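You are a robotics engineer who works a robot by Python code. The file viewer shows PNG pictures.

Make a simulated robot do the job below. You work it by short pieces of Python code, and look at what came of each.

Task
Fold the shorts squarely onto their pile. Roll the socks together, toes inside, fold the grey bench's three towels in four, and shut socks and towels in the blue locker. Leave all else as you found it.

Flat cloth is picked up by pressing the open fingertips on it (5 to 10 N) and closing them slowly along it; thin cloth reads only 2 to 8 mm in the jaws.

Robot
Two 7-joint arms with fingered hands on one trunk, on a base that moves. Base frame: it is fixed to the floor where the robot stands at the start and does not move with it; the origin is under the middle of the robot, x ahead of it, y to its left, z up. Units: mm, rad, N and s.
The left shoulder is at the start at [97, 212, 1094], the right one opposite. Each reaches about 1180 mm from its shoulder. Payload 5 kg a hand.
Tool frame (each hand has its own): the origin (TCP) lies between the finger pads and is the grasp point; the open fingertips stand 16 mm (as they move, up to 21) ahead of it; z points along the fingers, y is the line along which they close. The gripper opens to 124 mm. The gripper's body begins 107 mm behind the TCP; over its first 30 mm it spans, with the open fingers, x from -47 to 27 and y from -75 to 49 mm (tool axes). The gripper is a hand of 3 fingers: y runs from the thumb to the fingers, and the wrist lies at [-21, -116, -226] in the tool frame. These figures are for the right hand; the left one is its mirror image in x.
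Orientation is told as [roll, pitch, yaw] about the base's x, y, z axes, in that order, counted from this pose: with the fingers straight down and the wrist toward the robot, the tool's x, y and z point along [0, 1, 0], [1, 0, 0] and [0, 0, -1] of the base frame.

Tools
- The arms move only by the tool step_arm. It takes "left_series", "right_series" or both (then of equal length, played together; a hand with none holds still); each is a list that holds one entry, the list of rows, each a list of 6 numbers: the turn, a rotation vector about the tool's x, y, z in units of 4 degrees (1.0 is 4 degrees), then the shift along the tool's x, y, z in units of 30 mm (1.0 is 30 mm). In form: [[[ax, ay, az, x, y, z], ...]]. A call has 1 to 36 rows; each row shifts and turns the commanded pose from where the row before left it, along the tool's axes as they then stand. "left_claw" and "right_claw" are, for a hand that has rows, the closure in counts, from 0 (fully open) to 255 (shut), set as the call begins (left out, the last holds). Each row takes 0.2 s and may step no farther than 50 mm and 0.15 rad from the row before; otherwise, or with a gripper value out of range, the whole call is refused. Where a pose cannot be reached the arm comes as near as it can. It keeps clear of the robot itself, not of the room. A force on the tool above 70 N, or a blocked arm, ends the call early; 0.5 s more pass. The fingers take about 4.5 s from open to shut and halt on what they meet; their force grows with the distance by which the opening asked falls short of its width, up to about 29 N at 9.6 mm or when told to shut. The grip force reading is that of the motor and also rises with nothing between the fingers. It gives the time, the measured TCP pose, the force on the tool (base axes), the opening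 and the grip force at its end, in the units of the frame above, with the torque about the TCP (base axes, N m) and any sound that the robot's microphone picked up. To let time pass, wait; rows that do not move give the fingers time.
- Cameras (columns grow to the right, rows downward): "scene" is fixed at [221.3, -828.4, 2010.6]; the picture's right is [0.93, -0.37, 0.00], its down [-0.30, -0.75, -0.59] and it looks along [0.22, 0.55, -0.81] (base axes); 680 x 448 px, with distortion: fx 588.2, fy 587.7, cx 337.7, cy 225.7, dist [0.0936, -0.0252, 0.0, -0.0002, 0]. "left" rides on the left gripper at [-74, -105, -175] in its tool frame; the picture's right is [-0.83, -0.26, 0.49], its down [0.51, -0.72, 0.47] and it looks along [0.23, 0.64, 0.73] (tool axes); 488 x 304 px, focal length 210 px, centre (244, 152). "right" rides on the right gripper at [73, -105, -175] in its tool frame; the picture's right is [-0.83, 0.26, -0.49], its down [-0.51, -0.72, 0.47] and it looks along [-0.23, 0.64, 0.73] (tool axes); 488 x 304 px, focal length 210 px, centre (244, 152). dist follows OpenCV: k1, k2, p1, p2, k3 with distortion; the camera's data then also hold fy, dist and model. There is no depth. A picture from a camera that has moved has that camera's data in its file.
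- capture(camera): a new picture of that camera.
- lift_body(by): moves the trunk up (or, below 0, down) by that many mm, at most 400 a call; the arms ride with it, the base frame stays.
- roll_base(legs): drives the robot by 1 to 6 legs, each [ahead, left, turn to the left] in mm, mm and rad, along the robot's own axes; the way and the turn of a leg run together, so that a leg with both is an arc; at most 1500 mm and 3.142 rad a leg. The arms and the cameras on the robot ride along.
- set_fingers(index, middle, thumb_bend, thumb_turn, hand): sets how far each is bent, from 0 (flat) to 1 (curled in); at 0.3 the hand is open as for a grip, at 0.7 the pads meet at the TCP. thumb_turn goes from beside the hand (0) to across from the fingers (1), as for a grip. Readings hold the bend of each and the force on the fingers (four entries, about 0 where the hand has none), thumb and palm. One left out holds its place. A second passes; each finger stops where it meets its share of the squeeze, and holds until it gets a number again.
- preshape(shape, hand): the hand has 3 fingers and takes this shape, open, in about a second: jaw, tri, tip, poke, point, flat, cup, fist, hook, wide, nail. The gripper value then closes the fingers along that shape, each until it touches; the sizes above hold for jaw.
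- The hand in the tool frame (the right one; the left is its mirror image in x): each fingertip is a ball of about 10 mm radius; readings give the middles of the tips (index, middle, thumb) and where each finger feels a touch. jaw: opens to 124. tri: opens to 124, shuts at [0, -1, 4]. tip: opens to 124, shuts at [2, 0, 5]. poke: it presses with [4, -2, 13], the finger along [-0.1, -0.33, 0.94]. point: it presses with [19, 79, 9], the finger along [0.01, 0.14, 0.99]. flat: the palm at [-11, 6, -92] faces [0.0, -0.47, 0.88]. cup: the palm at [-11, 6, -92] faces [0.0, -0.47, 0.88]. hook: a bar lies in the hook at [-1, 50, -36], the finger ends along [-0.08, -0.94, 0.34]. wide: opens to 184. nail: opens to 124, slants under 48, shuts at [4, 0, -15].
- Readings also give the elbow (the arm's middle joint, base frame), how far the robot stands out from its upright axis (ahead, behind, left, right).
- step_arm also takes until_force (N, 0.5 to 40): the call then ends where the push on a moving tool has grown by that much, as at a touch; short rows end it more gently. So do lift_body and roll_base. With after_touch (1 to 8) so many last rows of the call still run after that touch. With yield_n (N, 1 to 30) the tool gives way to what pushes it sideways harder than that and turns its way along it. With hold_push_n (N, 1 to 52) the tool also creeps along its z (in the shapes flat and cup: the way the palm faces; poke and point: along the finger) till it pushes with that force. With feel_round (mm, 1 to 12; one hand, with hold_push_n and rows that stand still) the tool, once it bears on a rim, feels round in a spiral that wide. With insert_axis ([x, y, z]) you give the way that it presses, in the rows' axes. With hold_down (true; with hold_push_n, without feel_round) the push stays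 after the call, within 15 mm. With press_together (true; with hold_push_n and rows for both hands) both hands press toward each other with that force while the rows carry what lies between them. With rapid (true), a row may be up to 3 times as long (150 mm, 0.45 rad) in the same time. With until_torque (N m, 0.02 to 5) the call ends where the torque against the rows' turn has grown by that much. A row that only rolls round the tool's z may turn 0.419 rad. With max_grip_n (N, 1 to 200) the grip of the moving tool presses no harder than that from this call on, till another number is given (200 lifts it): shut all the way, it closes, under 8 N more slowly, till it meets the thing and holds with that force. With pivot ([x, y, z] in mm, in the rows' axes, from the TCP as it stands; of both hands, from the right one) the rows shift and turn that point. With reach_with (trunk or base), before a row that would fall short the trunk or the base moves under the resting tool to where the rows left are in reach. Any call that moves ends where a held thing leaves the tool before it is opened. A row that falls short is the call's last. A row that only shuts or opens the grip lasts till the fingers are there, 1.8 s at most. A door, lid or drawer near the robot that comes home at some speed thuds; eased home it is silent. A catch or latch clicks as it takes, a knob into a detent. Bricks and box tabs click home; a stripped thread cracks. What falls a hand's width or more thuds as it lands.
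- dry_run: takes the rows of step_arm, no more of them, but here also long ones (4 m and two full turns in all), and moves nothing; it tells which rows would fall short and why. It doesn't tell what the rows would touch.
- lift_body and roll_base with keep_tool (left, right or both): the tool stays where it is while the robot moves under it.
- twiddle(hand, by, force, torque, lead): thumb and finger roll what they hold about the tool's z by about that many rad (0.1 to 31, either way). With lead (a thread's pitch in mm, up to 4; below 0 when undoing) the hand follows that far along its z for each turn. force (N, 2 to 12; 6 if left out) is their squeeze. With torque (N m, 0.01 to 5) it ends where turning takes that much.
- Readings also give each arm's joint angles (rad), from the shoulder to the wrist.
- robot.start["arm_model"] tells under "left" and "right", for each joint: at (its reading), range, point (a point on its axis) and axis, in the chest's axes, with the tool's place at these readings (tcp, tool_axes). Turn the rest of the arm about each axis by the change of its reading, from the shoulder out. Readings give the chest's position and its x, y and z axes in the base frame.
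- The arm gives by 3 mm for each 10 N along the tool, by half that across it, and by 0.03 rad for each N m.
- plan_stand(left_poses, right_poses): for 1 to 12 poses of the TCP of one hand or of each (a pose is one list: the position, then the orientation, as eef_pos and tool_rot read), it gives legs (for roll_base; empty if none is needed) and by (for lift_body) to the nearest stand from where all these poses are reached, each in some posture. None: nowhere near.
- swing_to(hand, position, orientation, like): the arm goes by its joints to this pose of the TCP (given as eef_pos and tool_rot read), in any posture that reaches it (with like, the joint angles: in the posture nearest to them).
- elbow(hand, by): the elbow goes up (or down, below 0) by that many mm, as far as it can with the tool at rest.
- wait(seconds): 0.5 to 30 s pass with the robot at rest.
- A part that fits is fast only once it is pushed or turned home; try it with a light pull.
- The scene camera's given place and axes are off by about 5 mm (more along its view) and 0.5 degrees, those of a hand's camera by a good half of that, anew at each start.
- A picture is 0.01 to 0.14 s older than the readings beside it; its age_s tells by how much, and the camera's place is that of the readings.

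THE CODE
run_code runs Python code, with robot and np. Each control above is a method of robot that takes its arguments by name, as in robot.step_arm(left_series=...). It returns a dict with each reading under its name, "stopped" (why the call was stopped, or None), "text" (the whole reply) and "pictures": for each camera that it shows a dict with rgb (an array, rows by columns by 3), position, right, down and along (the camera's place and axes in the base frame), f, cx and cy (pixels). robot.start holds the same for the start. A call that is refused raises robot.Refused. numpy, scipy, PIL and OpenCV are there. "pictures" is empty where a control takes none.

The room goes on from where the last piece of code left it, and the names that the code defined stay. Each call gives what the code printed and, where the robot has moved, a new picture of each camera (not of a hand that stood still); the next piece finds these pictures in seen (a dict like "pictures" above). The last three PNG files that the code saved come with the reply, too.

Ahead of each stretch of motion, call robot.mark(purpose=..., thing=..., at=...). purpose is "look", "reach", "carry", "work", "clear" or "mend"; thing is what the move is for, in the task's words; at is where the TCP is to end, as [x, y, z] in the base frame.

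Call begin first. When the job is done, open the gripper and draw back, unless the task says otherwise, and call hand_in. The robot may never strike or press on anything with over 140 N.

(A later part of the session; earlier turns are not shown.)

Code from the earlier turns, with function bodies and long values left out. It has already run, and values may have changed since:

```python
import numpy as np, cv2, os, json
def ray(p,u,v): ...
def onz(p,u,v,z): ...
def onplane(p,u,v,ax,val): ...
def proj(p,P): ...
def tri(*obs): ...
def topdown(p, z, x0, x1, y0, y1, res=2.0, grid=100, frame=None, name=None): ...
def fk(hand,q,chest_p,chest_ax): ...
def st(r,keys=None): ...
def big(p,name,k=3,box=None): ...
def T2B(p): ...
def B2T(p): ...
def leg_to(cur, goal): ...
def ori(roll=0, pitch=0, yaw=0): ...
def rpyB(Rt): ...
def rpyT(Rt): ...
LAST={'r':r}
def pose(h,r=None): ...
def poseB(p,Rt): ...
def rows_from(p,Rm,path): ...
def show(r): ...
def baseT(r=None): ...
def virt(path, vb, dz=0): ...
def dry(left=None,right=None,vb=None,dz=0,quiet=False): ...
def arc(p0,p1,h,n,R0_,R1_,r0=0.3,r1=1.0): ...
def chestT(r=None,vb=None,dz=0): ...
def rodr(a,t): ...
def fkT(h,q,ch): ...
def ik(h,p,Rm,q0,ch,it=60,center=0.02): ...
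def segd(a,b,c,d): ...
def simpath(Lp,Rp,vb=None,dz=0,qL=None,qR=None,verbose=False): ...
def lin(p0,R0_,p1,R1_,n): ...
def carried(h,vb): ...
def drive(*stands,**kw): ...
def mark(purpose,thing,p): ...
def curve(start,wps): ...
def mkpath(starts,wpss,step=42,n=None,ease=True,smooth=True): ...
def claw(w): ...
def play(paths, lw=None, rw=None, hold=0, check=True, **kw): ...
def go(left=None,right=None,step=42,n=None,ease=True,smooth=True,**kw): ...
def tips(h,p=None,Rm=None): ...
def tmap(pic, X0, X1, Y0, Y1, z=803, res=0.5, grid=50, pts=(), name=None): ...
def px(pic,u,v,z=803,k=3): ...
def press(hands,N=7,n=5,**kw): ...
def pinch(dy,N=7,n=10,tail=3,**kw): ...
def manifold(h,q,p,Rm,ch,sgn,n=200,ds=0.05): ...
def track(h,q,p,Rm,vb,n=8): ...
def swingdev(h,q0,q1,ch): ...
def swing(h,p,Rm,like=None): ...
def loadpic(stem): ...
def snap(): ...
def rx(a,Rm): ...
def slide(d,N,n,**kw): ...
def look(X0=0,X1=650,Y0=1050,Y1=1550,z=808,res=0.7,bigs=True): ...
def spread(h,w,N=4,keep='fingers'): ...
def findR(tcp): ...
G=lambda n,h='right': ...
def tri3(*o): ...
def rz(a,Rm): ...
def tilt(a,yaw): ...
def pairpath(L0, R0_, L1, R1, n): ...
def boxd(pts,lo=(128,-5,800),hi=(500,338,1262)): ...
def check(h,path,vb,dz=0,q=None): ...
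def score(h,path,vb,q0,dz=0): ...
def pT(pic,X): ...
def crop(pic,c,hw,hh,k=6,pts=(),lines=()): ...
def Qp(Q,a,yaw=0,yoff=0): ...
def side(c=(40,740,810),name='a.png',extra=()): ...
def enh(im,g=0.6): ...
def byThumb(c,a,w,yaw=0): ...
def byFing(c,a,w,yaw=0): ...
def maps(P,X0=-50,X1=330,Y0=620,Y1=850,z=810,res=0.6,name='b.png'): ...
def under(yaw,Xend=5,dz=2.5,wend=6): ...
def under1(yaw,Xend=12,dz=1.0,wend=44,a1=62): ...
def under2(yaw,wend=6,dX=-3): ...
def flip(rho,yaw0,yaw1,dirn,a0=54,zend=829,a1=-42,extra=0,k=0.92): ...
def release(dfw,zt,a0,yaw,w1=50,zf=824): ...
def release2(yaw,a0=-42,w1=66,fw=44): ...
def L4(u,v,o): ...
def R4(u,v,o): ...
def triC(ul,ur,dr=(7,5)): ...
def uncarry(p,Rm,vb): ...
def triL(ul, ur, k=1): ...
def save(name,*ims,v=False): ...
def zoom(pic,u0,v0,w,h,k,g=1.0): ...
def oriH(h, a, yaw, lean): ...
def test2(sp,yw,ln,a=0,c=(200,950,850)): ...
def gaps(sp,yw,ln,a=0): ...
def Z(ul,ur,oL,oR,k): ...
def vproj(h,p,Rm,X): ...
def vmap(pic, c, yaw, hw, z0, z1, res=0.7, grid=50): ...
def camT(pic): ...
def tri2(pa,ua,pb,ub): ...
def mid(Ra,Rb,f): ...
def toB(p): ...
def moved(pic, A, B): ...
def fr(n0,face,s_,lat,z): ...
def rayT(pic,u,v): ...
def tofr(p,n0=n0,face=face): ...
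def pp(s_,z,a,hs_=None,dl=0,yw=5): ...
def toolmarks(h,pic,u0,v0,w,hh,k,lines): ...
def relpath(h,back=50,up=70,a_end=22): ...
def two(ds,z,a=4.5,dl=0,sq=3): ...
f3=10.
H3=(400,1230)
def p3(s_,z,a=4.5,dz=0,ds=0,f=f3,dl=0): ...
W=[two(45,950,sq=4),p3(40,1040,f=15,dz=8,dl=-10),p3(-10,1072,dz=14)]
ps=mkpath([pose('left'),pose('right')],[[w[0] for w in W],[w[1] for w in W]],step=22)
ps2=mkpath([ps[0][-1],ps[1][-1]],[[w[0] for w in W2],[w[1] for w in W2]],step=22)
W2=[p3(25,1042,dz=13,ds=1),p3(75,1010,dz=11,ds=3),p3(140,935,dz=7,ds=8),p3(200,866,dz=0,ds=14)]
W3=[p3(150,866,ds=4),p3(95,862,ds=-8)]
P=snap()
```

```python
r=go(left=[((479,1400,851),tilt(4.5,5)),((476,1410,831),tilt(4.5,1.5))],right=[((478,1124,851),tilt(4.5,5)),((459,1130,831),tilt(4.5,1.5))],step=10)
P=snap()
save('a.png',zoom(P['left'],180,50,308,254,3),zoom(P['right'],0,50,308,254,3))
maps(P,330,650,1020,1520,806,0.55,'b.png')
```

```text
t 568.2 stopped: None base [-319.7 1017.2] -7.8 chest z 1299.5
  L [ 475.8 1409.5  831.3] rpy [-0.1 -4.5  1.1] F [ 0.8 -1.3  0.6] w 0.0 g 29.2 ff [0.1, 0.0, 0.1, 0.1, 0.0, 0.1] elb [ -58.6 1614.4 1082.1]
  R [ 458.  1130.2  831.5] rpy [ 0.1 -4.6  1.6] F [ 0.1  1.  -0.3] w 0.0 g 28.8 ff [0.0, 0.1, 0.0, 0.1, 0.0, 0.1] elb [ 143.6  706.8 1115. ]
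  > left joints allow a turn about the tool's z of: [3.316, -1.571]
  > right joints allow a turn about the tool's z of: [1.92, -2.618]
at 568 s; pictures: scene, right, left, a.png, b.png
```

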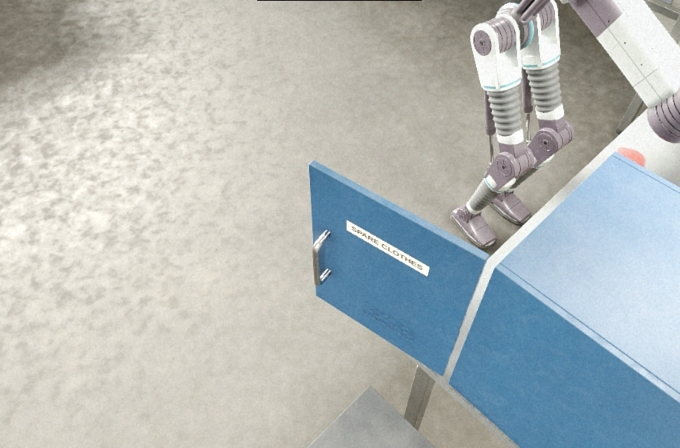

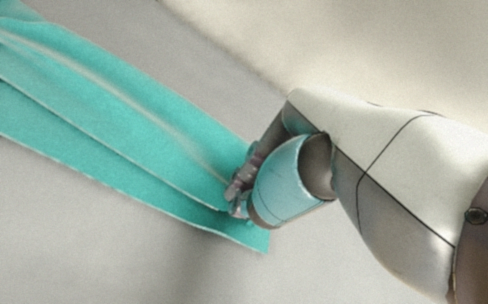

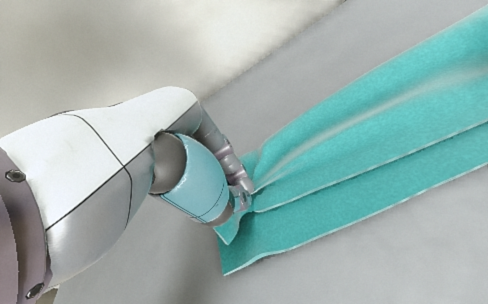

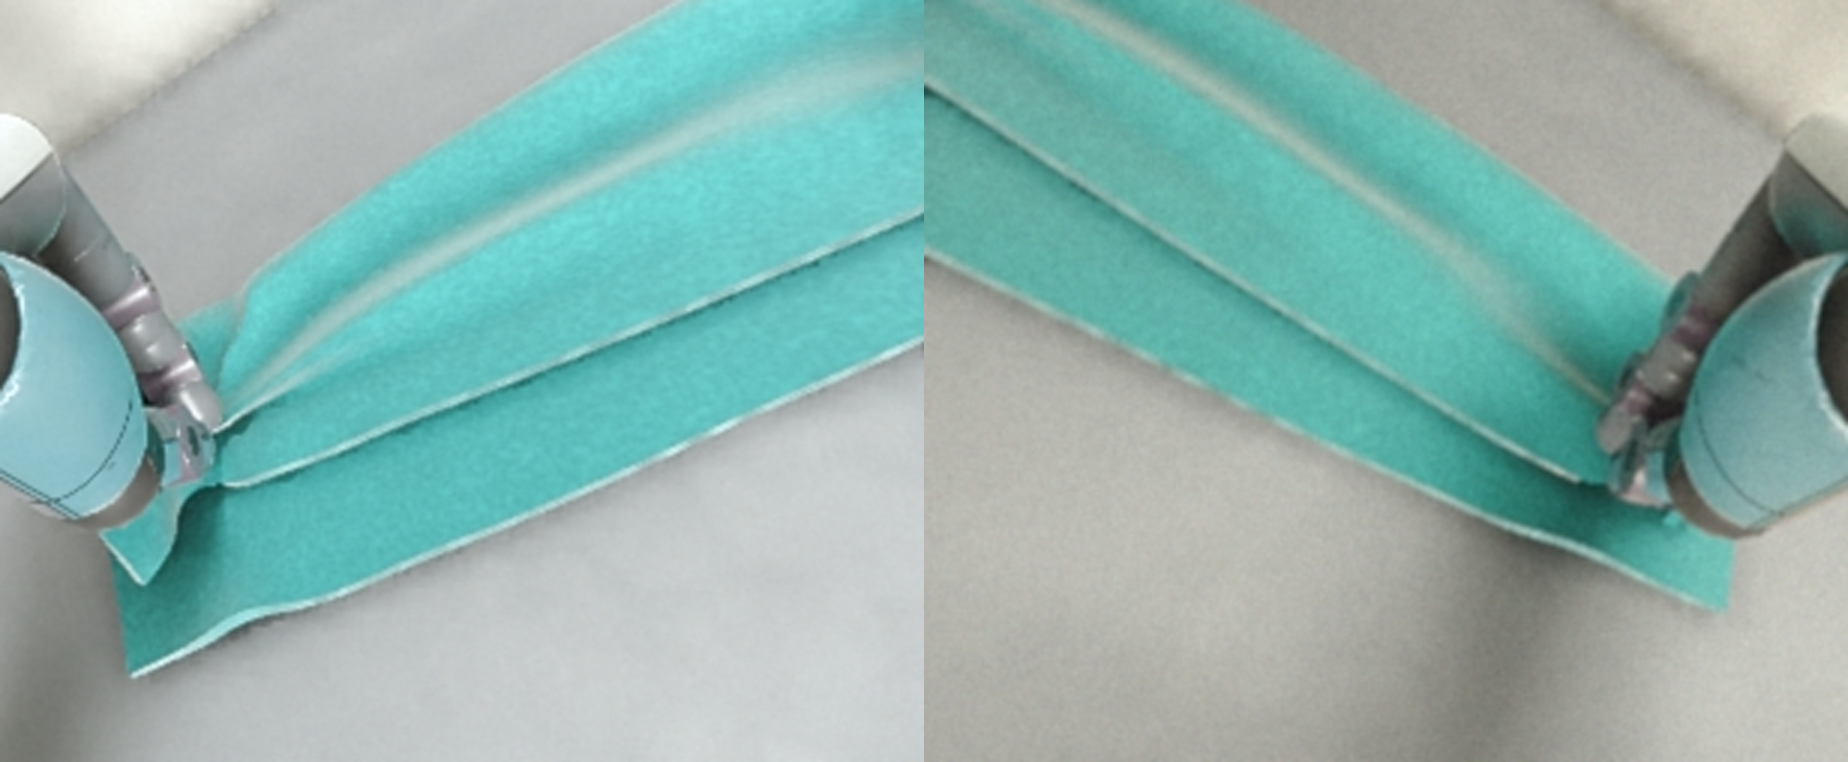

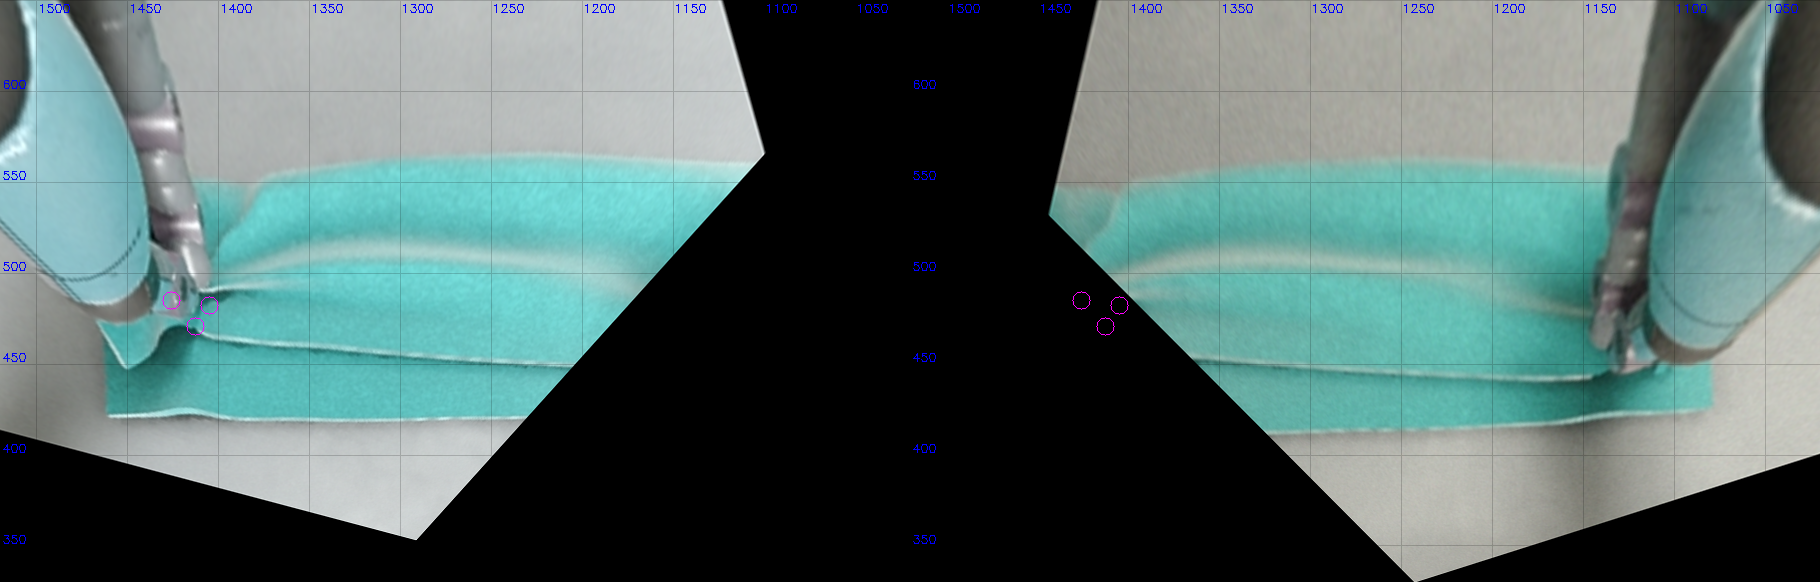

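```python
def rel2(h,dx=-5):
    p,Rm=pose(h);u=np.array([1.,0,0])
    seq=[(-2,-3),(dx,-6),(dx-2,-7),(dx-4,-7),(dx-7,-7),(dx-10,-6),(dx-13,-4),(dx-15,0),(dx-16,8),(dx-16,22),(dx-18,45),(dx-22,70),(dx-25,85)]
    return [(p+u*a+[0,0,b],Rm) for a,b in seq]
pl,pr=rel2('left',-3),rel2('right',-3)
mark('clear','teal towel',pl[-1][0])
r=play({'left':pl,'right':pr},lw=40,rw=40)
P=snap()
save('a.png',zoom(P['left'],180,50,308,254,3),zoom(P['right'],0,50,308,254,3))
maps(P,330,650,1020,1520,806,0.55,'b.png')
```

```text
t 571.3 stopped: None base [-319.7 1017.2] -7.8 chest z 1299.8
  L [ 448.1 1409.7  916.1] rpy [-0.1 -4.5  1.2] F [ 0.4  0.  -0.6] w 39.2 g 0.0 ff [0.0, 0.0, 0.0, 0.0, 0.0, 0.1] elb [ -72.7 1643.1 1134. ]
  R [ 431.1 1130.2  915.7] rpy [ 0.1 -4.5  1.6] F [ 0.2  0.4 -0.8] w 41.8 g 0.0 ff [0.0, 0.1, 0.0, 0.1, 0.0, 0.0] elb [ 152.8  686.8 1156. ]
  > left joints allow a turn about the tool's z of: [3.491, -2.269]
  > right joints allow a turn about the tool's z of: [1.92, -3.84]
at 571 s; pictures: scene, right, left, a.png, b.png
```

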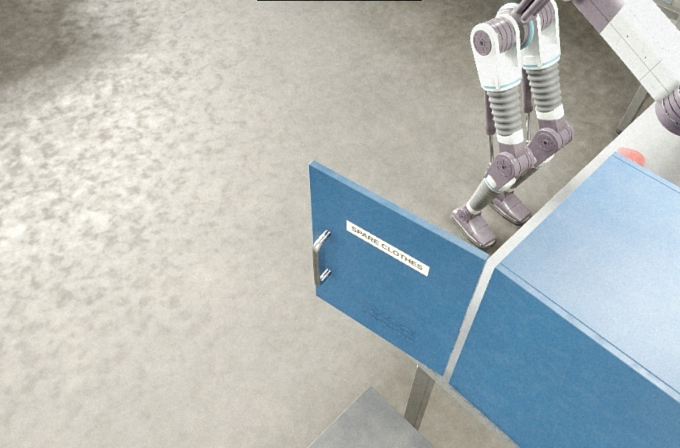

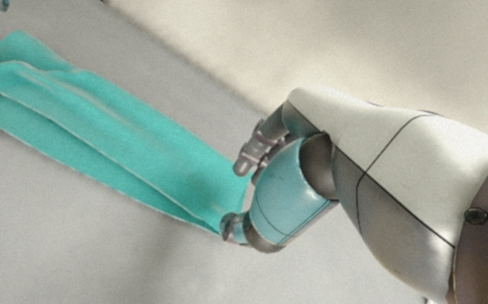

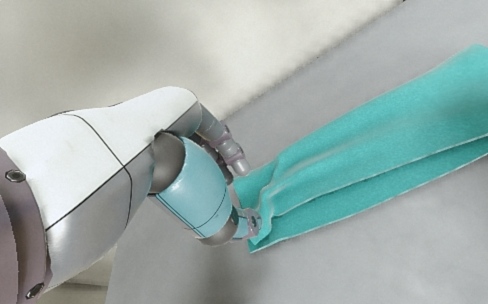

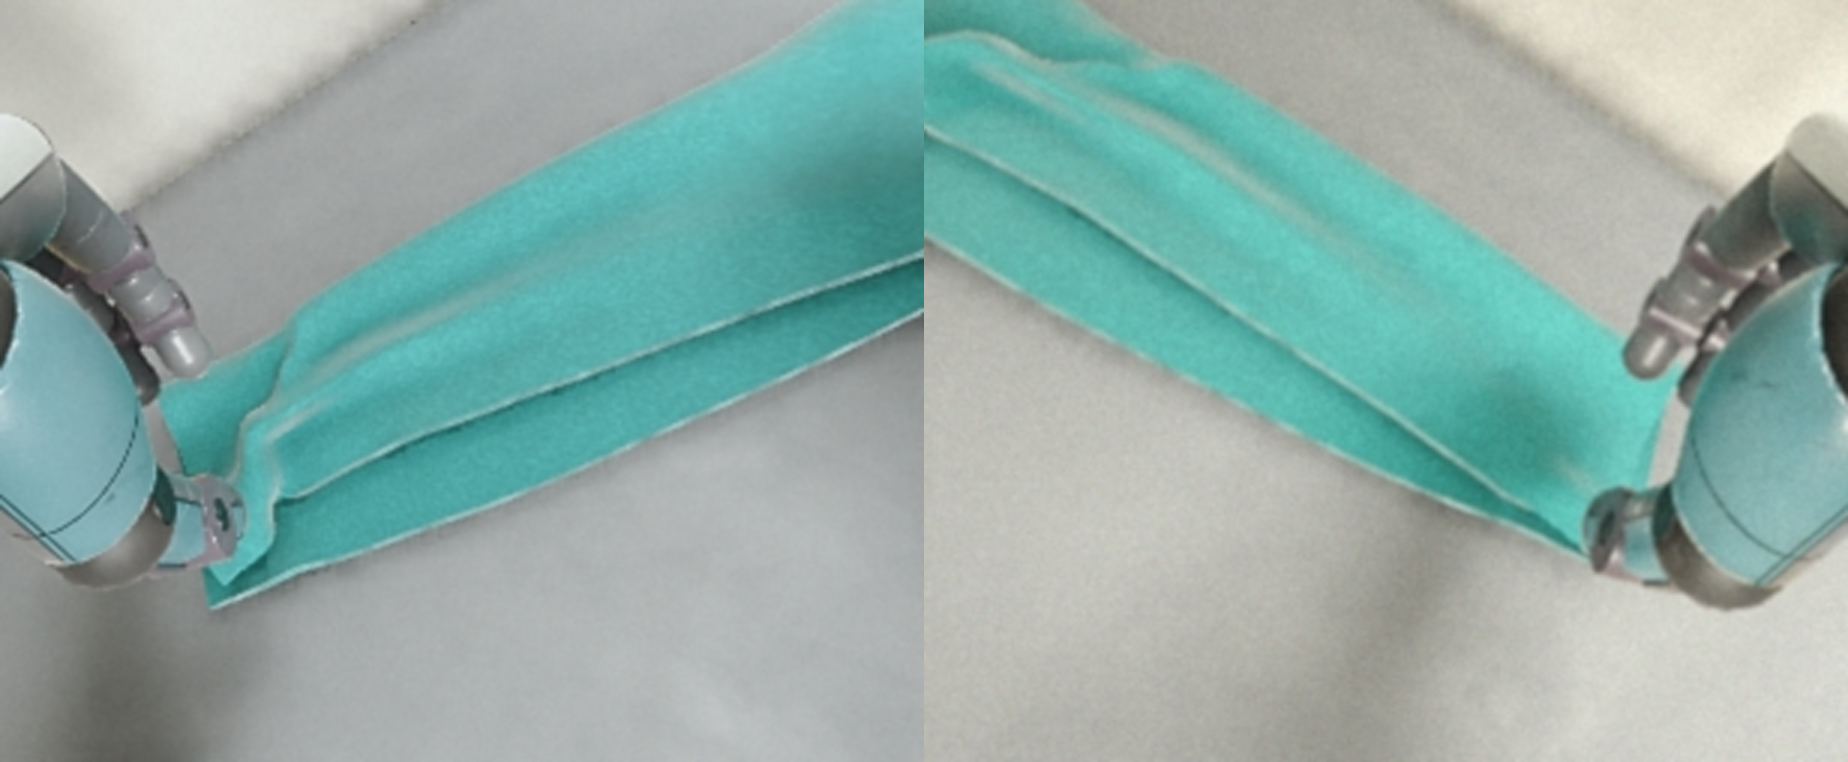

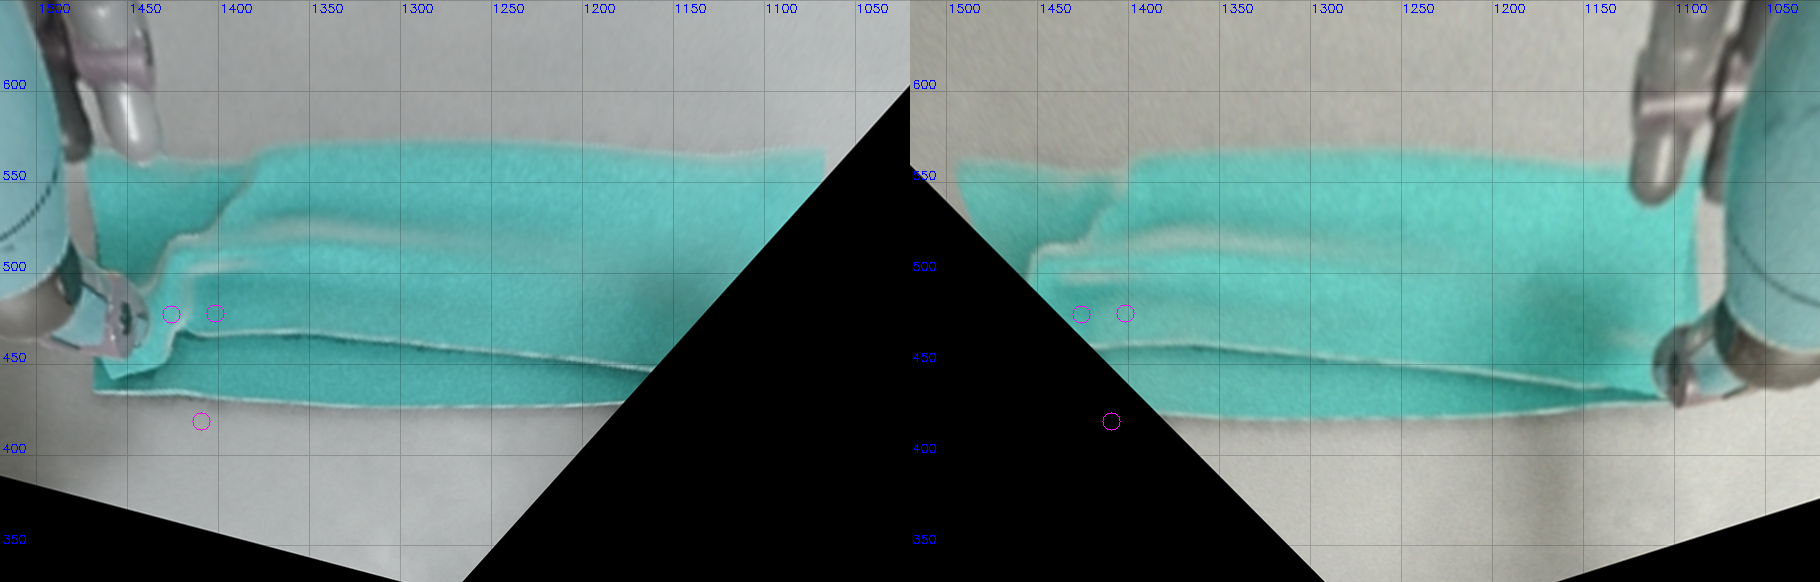

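```python
save('a.png',enh(zoom(P['left'],222,140,110,120,8),1.0),enh(zoom(P['right'],0,20,110,120,8),1.0))
```

```text
at 571 s; pictures: a.png
```

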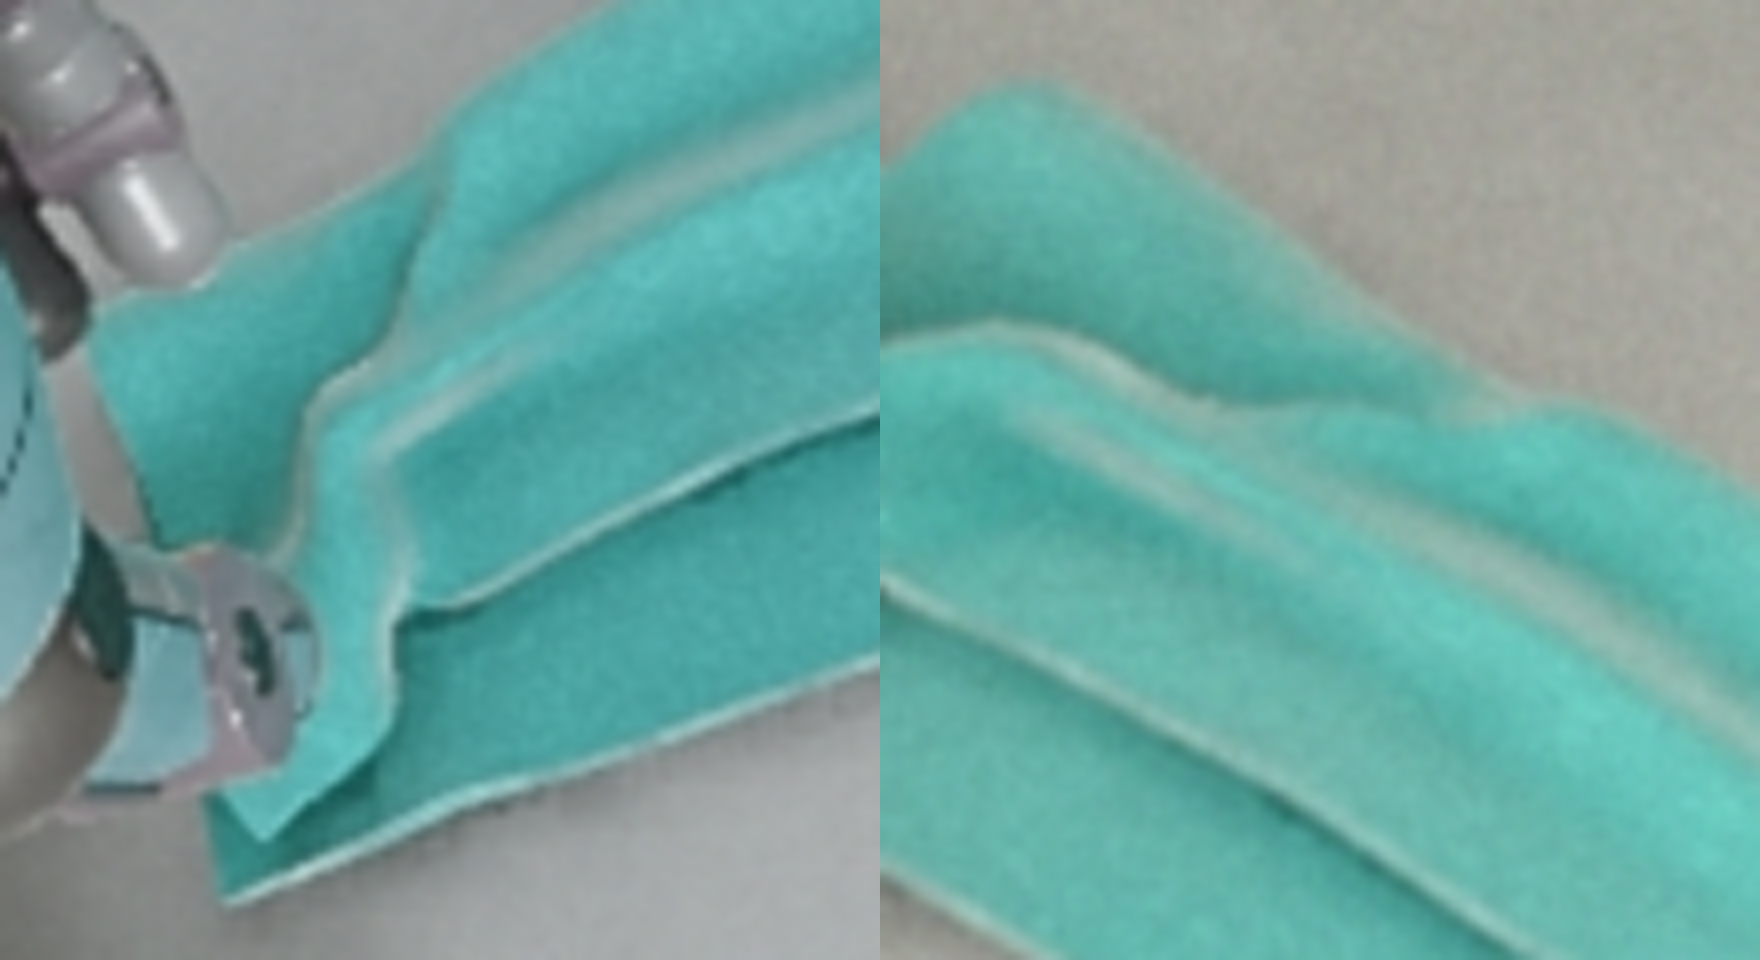

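```python
yw=-5;uu=np.array([np.cos(np.radians(yw)),np.sin(np.radians(yw)),0])
Th=np.array([476,1408,0.]);C=Th+uu*32+[0,0,830]
mark('mend','teal towel',C)
r=go(left=[(C+[0,0,25],tilt(2,yw)),(C,tilt(2,yw))],lw=44,step=22)
r=press(['left'],N=6,n=5)
print(tips('left').round(1))
n=7
r=show(robot.step_arm(left_series=[[[0,0,0,0,-19/n/30,0]]*n+[[0.]*6]*2],left_claw=claw(82),hold_push_n=5))
print(tips('left').round(1))
P=snap()
save('a.png',zoom(P['left'],180,50,308,254,3),zoom(P['right'],0,0,308,254,3))
maps(P,330,650,1020,1520,806,0.55,'b.png')
```

```text
t 573.3 stopped: None base [-319.7 1017.2] -7.8 chest z 1299.9
  L [ 508.5 1405.5  829.4] rpy [ 0.1 -2.3 -5. ] F [ 0.6  0.2 -0.3] w 42.8 g 0.0 ff [0.0, 0.0, 0.0, 0.0, 0.0, 0.0] elb [ -28.4 1593.4 1072.7]
  R [ 431.  1130.   916.5] rpy [ 0.1 -4.5  1.6] F [ 0.1  0.3 -0.3] w 41.8 g 0.0 ff [0.0, 0.0, 0.0, 0.1, 0.0, 0.0] elb [ 152.8  686.8 1156. ]
  > left joints allow a turn about the tool's z of: [2.967, -1.745]
t 574.5 stopped: None base [-319.7 1017.2] -7.8 chest z 1300.0
  L [ 507.4 1405.6  822.5] rpy [ 0.1 -2.2 -5. ] F [0.2 0.3 3.9] w 43.2 g 0.0 ff [0.0, 0.0, 0.1, 0.0, 0.0, 0.0] elb [ -27.9 1592.  1070.1]
  R [ 430.4 1129.8  916.7] rpy [ 0.1 -4.5  1.6] F [0.1 0.4 0. ] w 41.8 g 0.1 ff [0.1, 0.0, 0.0, 0.0, 0.0, 0.0] elb [ 152.8  686.8 1156. ]
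  > left joints allow a turn about the tool's z of: [2.967, -2.793]
[[ 537.9 1395.5  818.5]
 [ 541.1 1417.4  818.9]
 [ 473.9 1407.9  817.3]]
t 576.8 stopped: None base [-319.7 1017.2] -7.8 chest z 1299.9
  L [ 490.6 1407.   818.3] rpy [ 0.  -2.7 -4.9] F [ 1.6 -0.5  4.7] w 40.8 g 1.4 ff [0.1, 0.0, 0.0, 0.0, 0.0, 0.1] elb [ -43.1 1602.5 1074. ]
  R [ 430.6 1129.6  916.7] rpy [ 0.1 -4.5  1.6] F [ 0.1  0.4 -0.3] w 41.8 g 0.0 ff [0.0, 0.1, 0.1, 0.0, 0.0, 0.1] elb [ 152.8  686.8 1156. ]
  > left joints allow a turn about the tool's z of: [3.142, -1.745]
[[ 517.4 1397.   814.3]
 [ 521.  1419.5  815.8]
 [ 459.6 1408.8  813.4]]
at 577 s; pictures: scene, left, a.png, b.png
```

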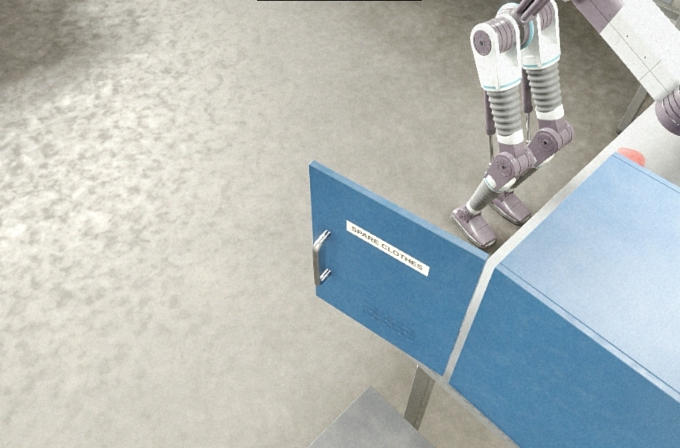

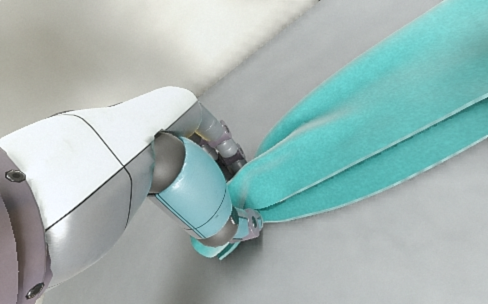

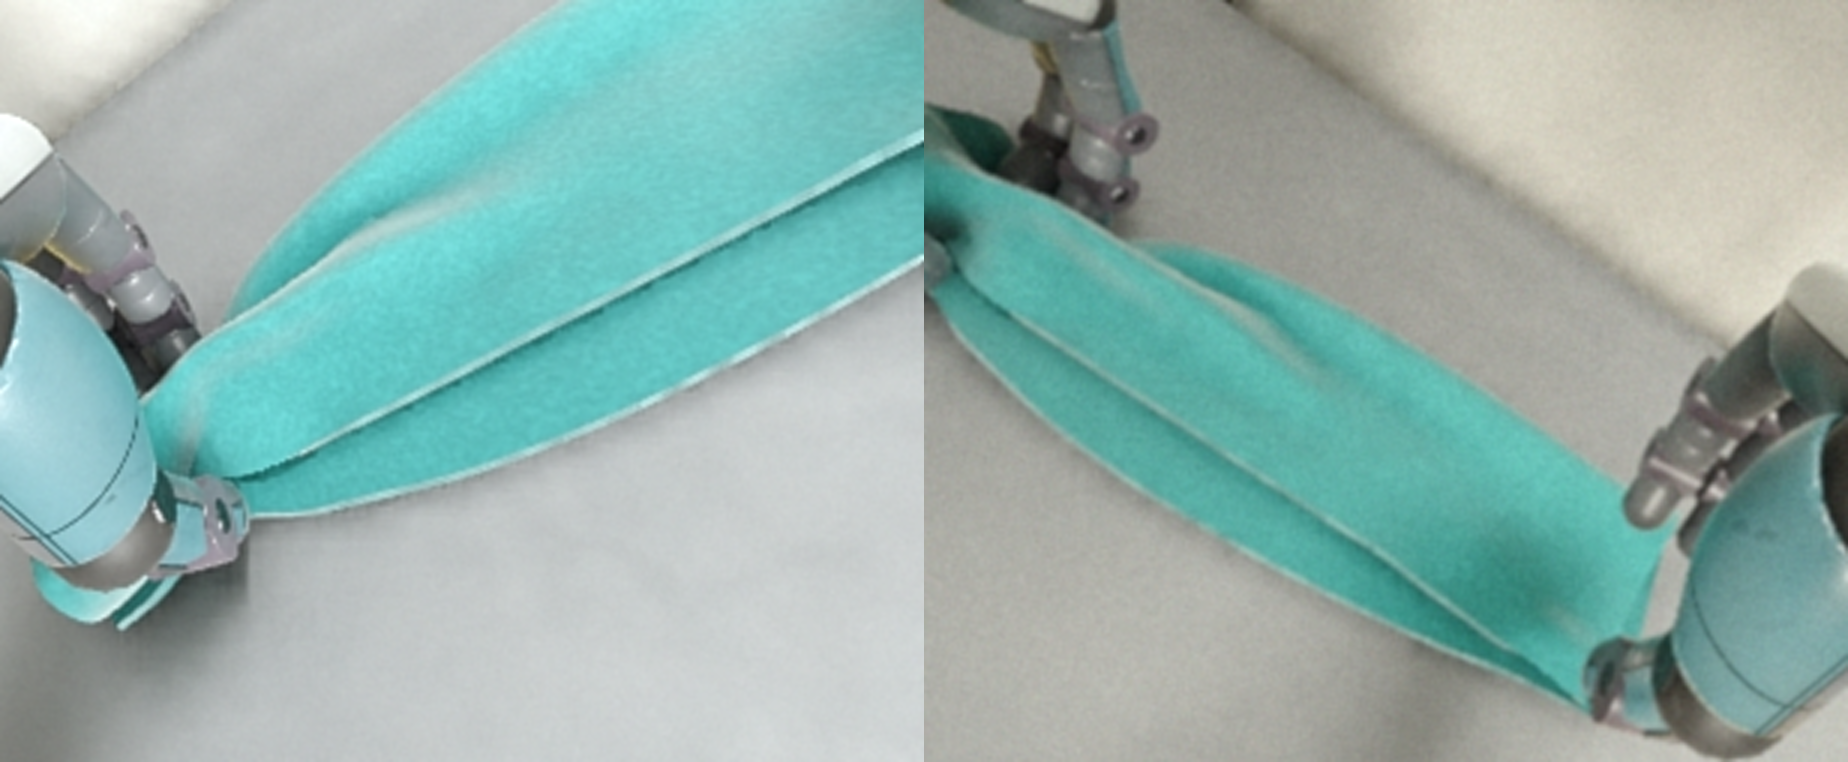

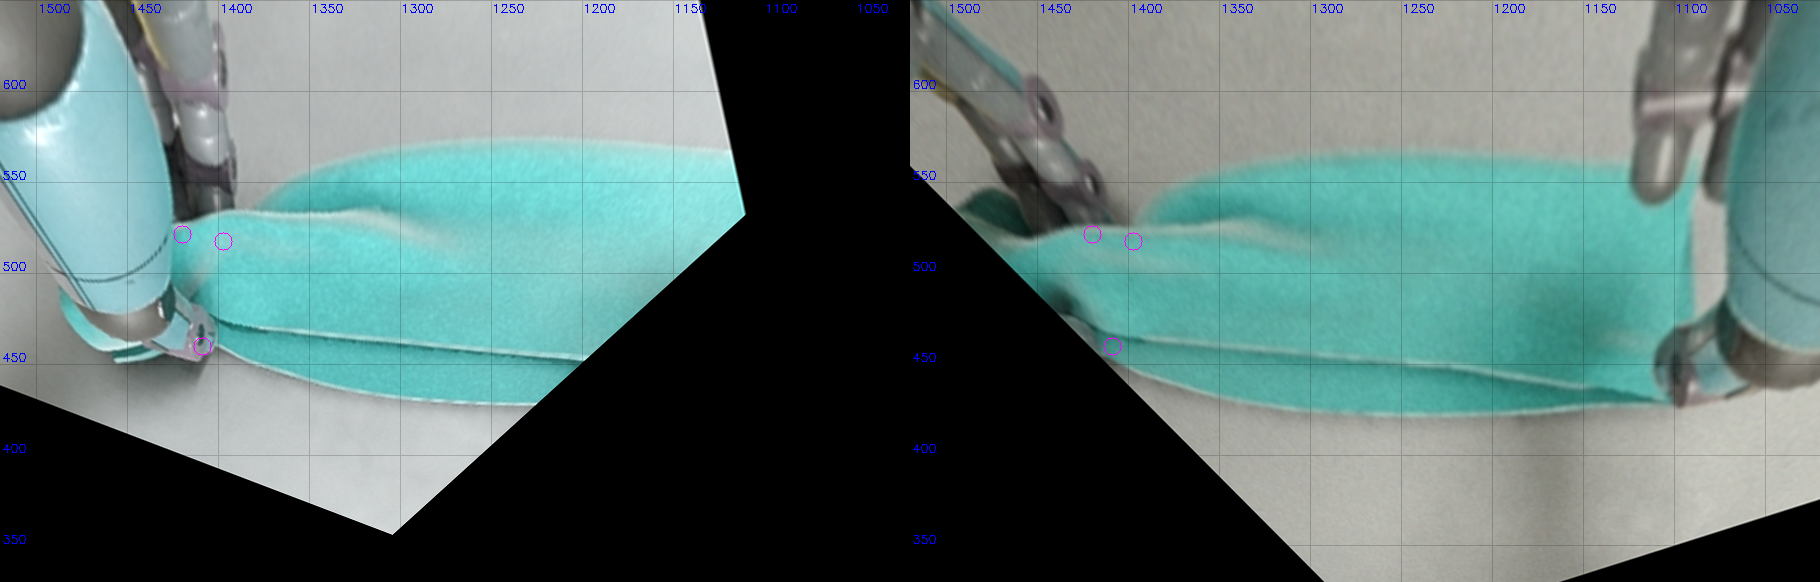

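```python
print(LAST['r']['text']); print(claw(82),claw(44))
save('a.png',enh(zoom(P['left'],170,130,140,140,6),1.0),enh(zoom(P['right'],0,0,140,140,6),1.0))
```

```text
time: 576.8
left_eef_pos: [2054.6, -271.8, 818.3]
left_tool_rot: [0.0, -0.047, -1.263]
left_ft_force: [0.2, -1.7, 4.7]
left_mean force: [0.42, -1.84, 3.91]
left_ft_torque: [-0.13, 0.06, -0.05]
left_width: 40.8
left_gripper_force: 1.4
left_shape: jaw
left_bend: [0.58, 0.59, 0.56, 1.0]
left_finger forces: [0.1, 0.0, 0.0, 0.0, 0.0, 0.1]
left_fingertips: [[-7.7, 27.4, 5.3], [15.1, 29.1, 3.9], [-0.8, -31.2, 3.4]]
left_joint angles: [0.827, 1.049, -0.572, 1.613, 0.803, -0.887, 0.478]
left_elbow: [2031.0, 296.1, 1074.0]
right_eef_pos: [1775.4, -322.5, 916.7]
right_tool_rot: [0.002, -0.078, -1.15]
right_ft_force: [0.4, 0.1, -0.3]
right_mean force: [0.4, 0.06, -0.36]
right_ft_torque: [-0.04, 0.05, -0.06]
right_width: 41.8
right_gripper_force: 0.0
right_shape: jaw
right_bend: [0.57, 0.57, 0.56, 1.0]
right_finger forces: [0.0, 0.1, 0.1, 0.0, 0.0, 0.1]
right_fingertips: [[8.8, 29.9, 4.4], [-16.9, 30.2, 3.5], [0.6, -31.1, 3.3]]
right_joint angles: [1.665, 0.182, -1.567, 1.628, 0.576, -1.358, 1.375]
right_elbow: [1260.0, -235.3, 1156.0]
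left joints allow a turn about the tool's z of: [3.142, -1.745]
trunk travel left (down, up): [-482.0, 82.0]
robot x, y, heading: [1384.4, 327.6, -1.315]
stands out: [820.0, 260.0, 710.0, 330.0]
chest position: [1394.2, 291.6, 1299.9]
chest axes: [[0.2333, -0.897, -0.3756], [0.9678, 0.2516, 0.0004], [0.0942, -0.3636, 0.9268]]
86 165
at 577 s; pictures: a.png
```

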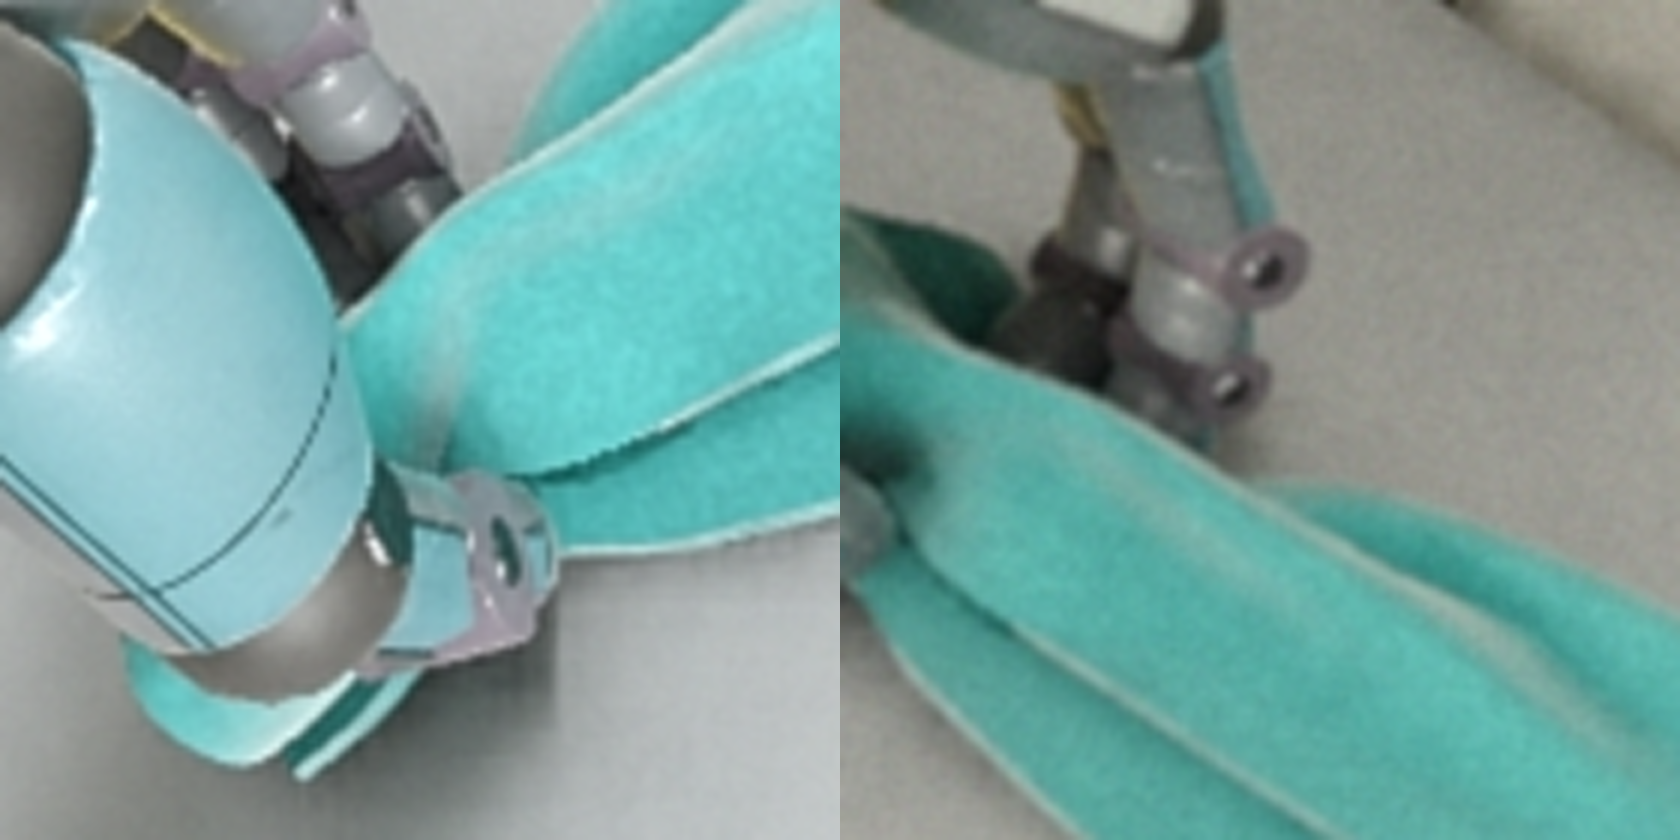

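```python
p,Rm=pose('left')
r=play({'left':[(p+[0,0,z],Rm) for z in (2,4,6,8)]},hold=2)
print(LAST['r']['left_fingertips'])
P=snap()
save('a.png',zoom(P['left'],180,50,308,254,3),zoom(P['right'],0,0,308,254,3))
```

```text
t 578.2 stopped: None base [-319.7 1017.2] -7.8 chest z 1299.8
  L [ 489.7 1406.9  822.7] rpy [ 0.1 -2.3 -4.9] F [ 0.9 -0.4 -0.5] w 38.8 g 0.4 ff [0.0, 0.0, 0.1, 0.0, 0.1, 0.0] elb [ -42.5 1603.4 1076.9]
  R [ 430.9 1130.   916.7] rpy [-0.  -4.5  1.6] F [ 0.2  0.4 -0.2] w 41.8 g 0.0 ff [0.1, 0.0, 0.1, 0.0, 0.0, 0.0] elb [ 152.8  686.8 1156. ]
  > left joints allow a turn about the tool's z of: [3.142, -1.745]
[[-7.7, 27.4, 5.3], [14.7, 26.4, 4.7], [-0.8, -31.2, 3.4]]
at 578 s; pictures: scene, left, a.png
```

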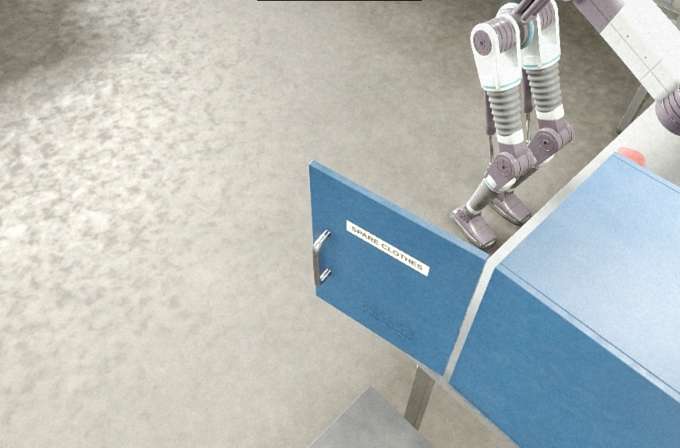

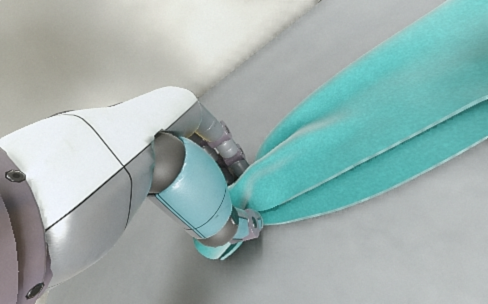

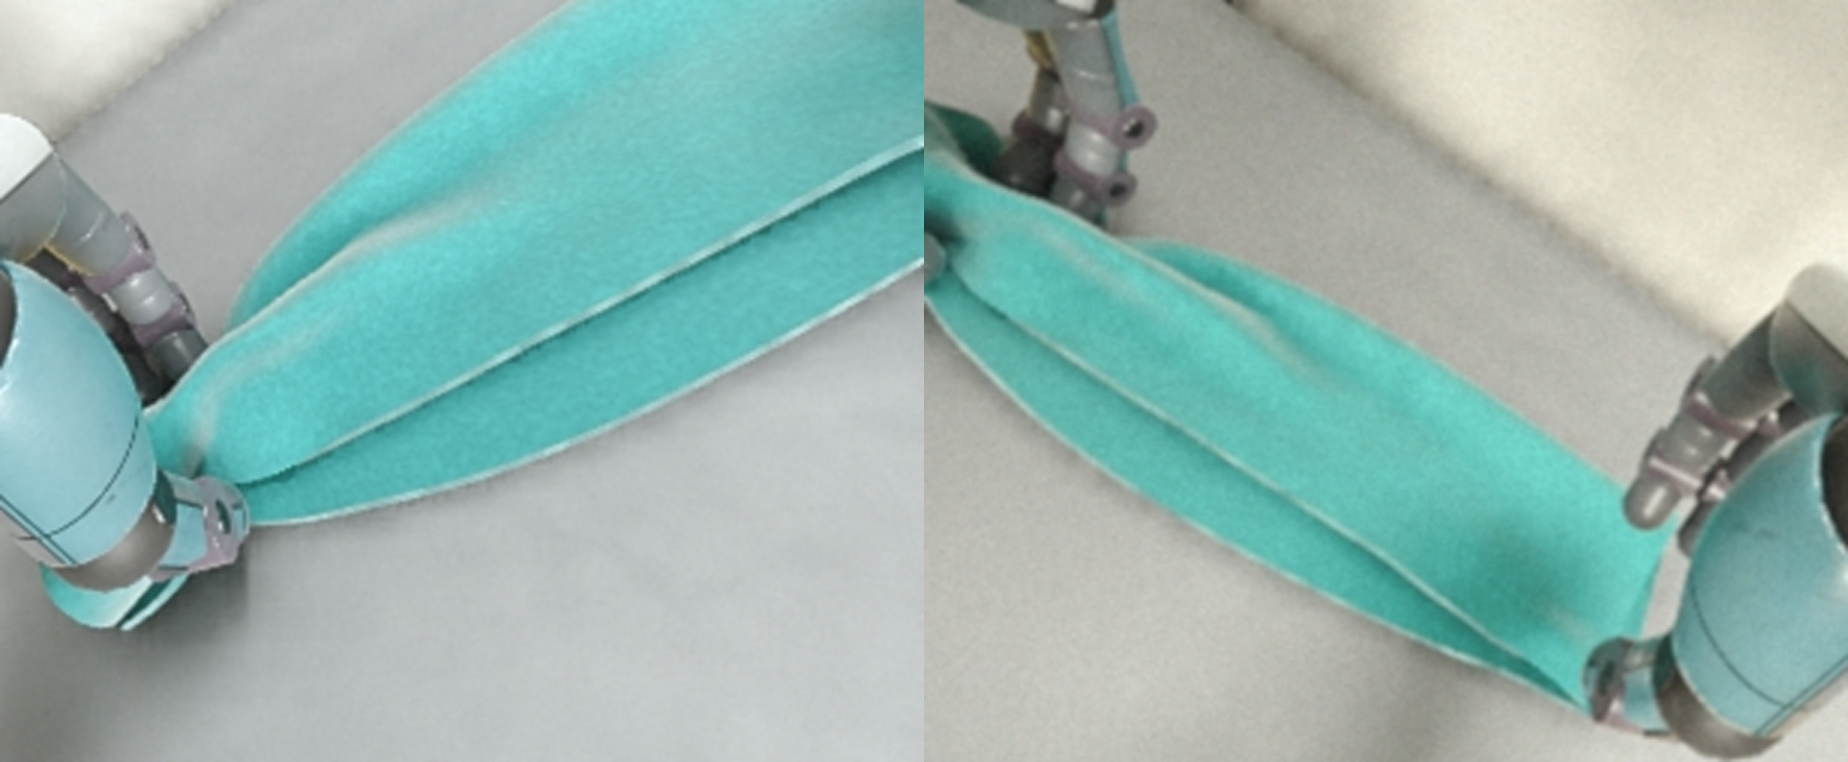

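```python
p,Rm=pose('left')
r=play({'left':[(p+[dx,0,z],Rm) for dx,z in ((0,0),(0,0),(0,1),(0,3),(0,7),(0,14),(-3,28),(-10,50),(-20,75),(-28,95),(-32,105))]},lw=80)
P=snap()
save('a.png',zoom(P['left'],180,50,308,254,3),zoom(P['right'],0,0,308,254,3))
maps(P,330,650,1020,1520,806,0.55,'b.png')
```

```text
t 581.5 stopped: None base [-319.7 1017.2] -7.8 chest z 1299.8
  L [ 458.  1407.2  928.2] rpy [ 0.1 -2.3 -4.9] F [ 0.7  0.  -0.2] w 79.6 g 0.1 ff [0.0, 0.1, 0.0, 0.0, 0.1, 0.1] elb [ -60.3 1636.6 1129.9]
  R [ 430.8 1129.9  916.4] rpy [ 0.1 -4.5  1.6] F [-0.2  0.5 -0.4] w 41.8 g 0.1 ff [0.1, 0.1, 0.1, 0.0, 0.0, 0.1] elb [ 152.8  686.8 1156. ]
  > left joints allow a turn about the tool's z of: [3.316, -2.443]
at 582 s; pictures: scene, left, a.png, b.png
```

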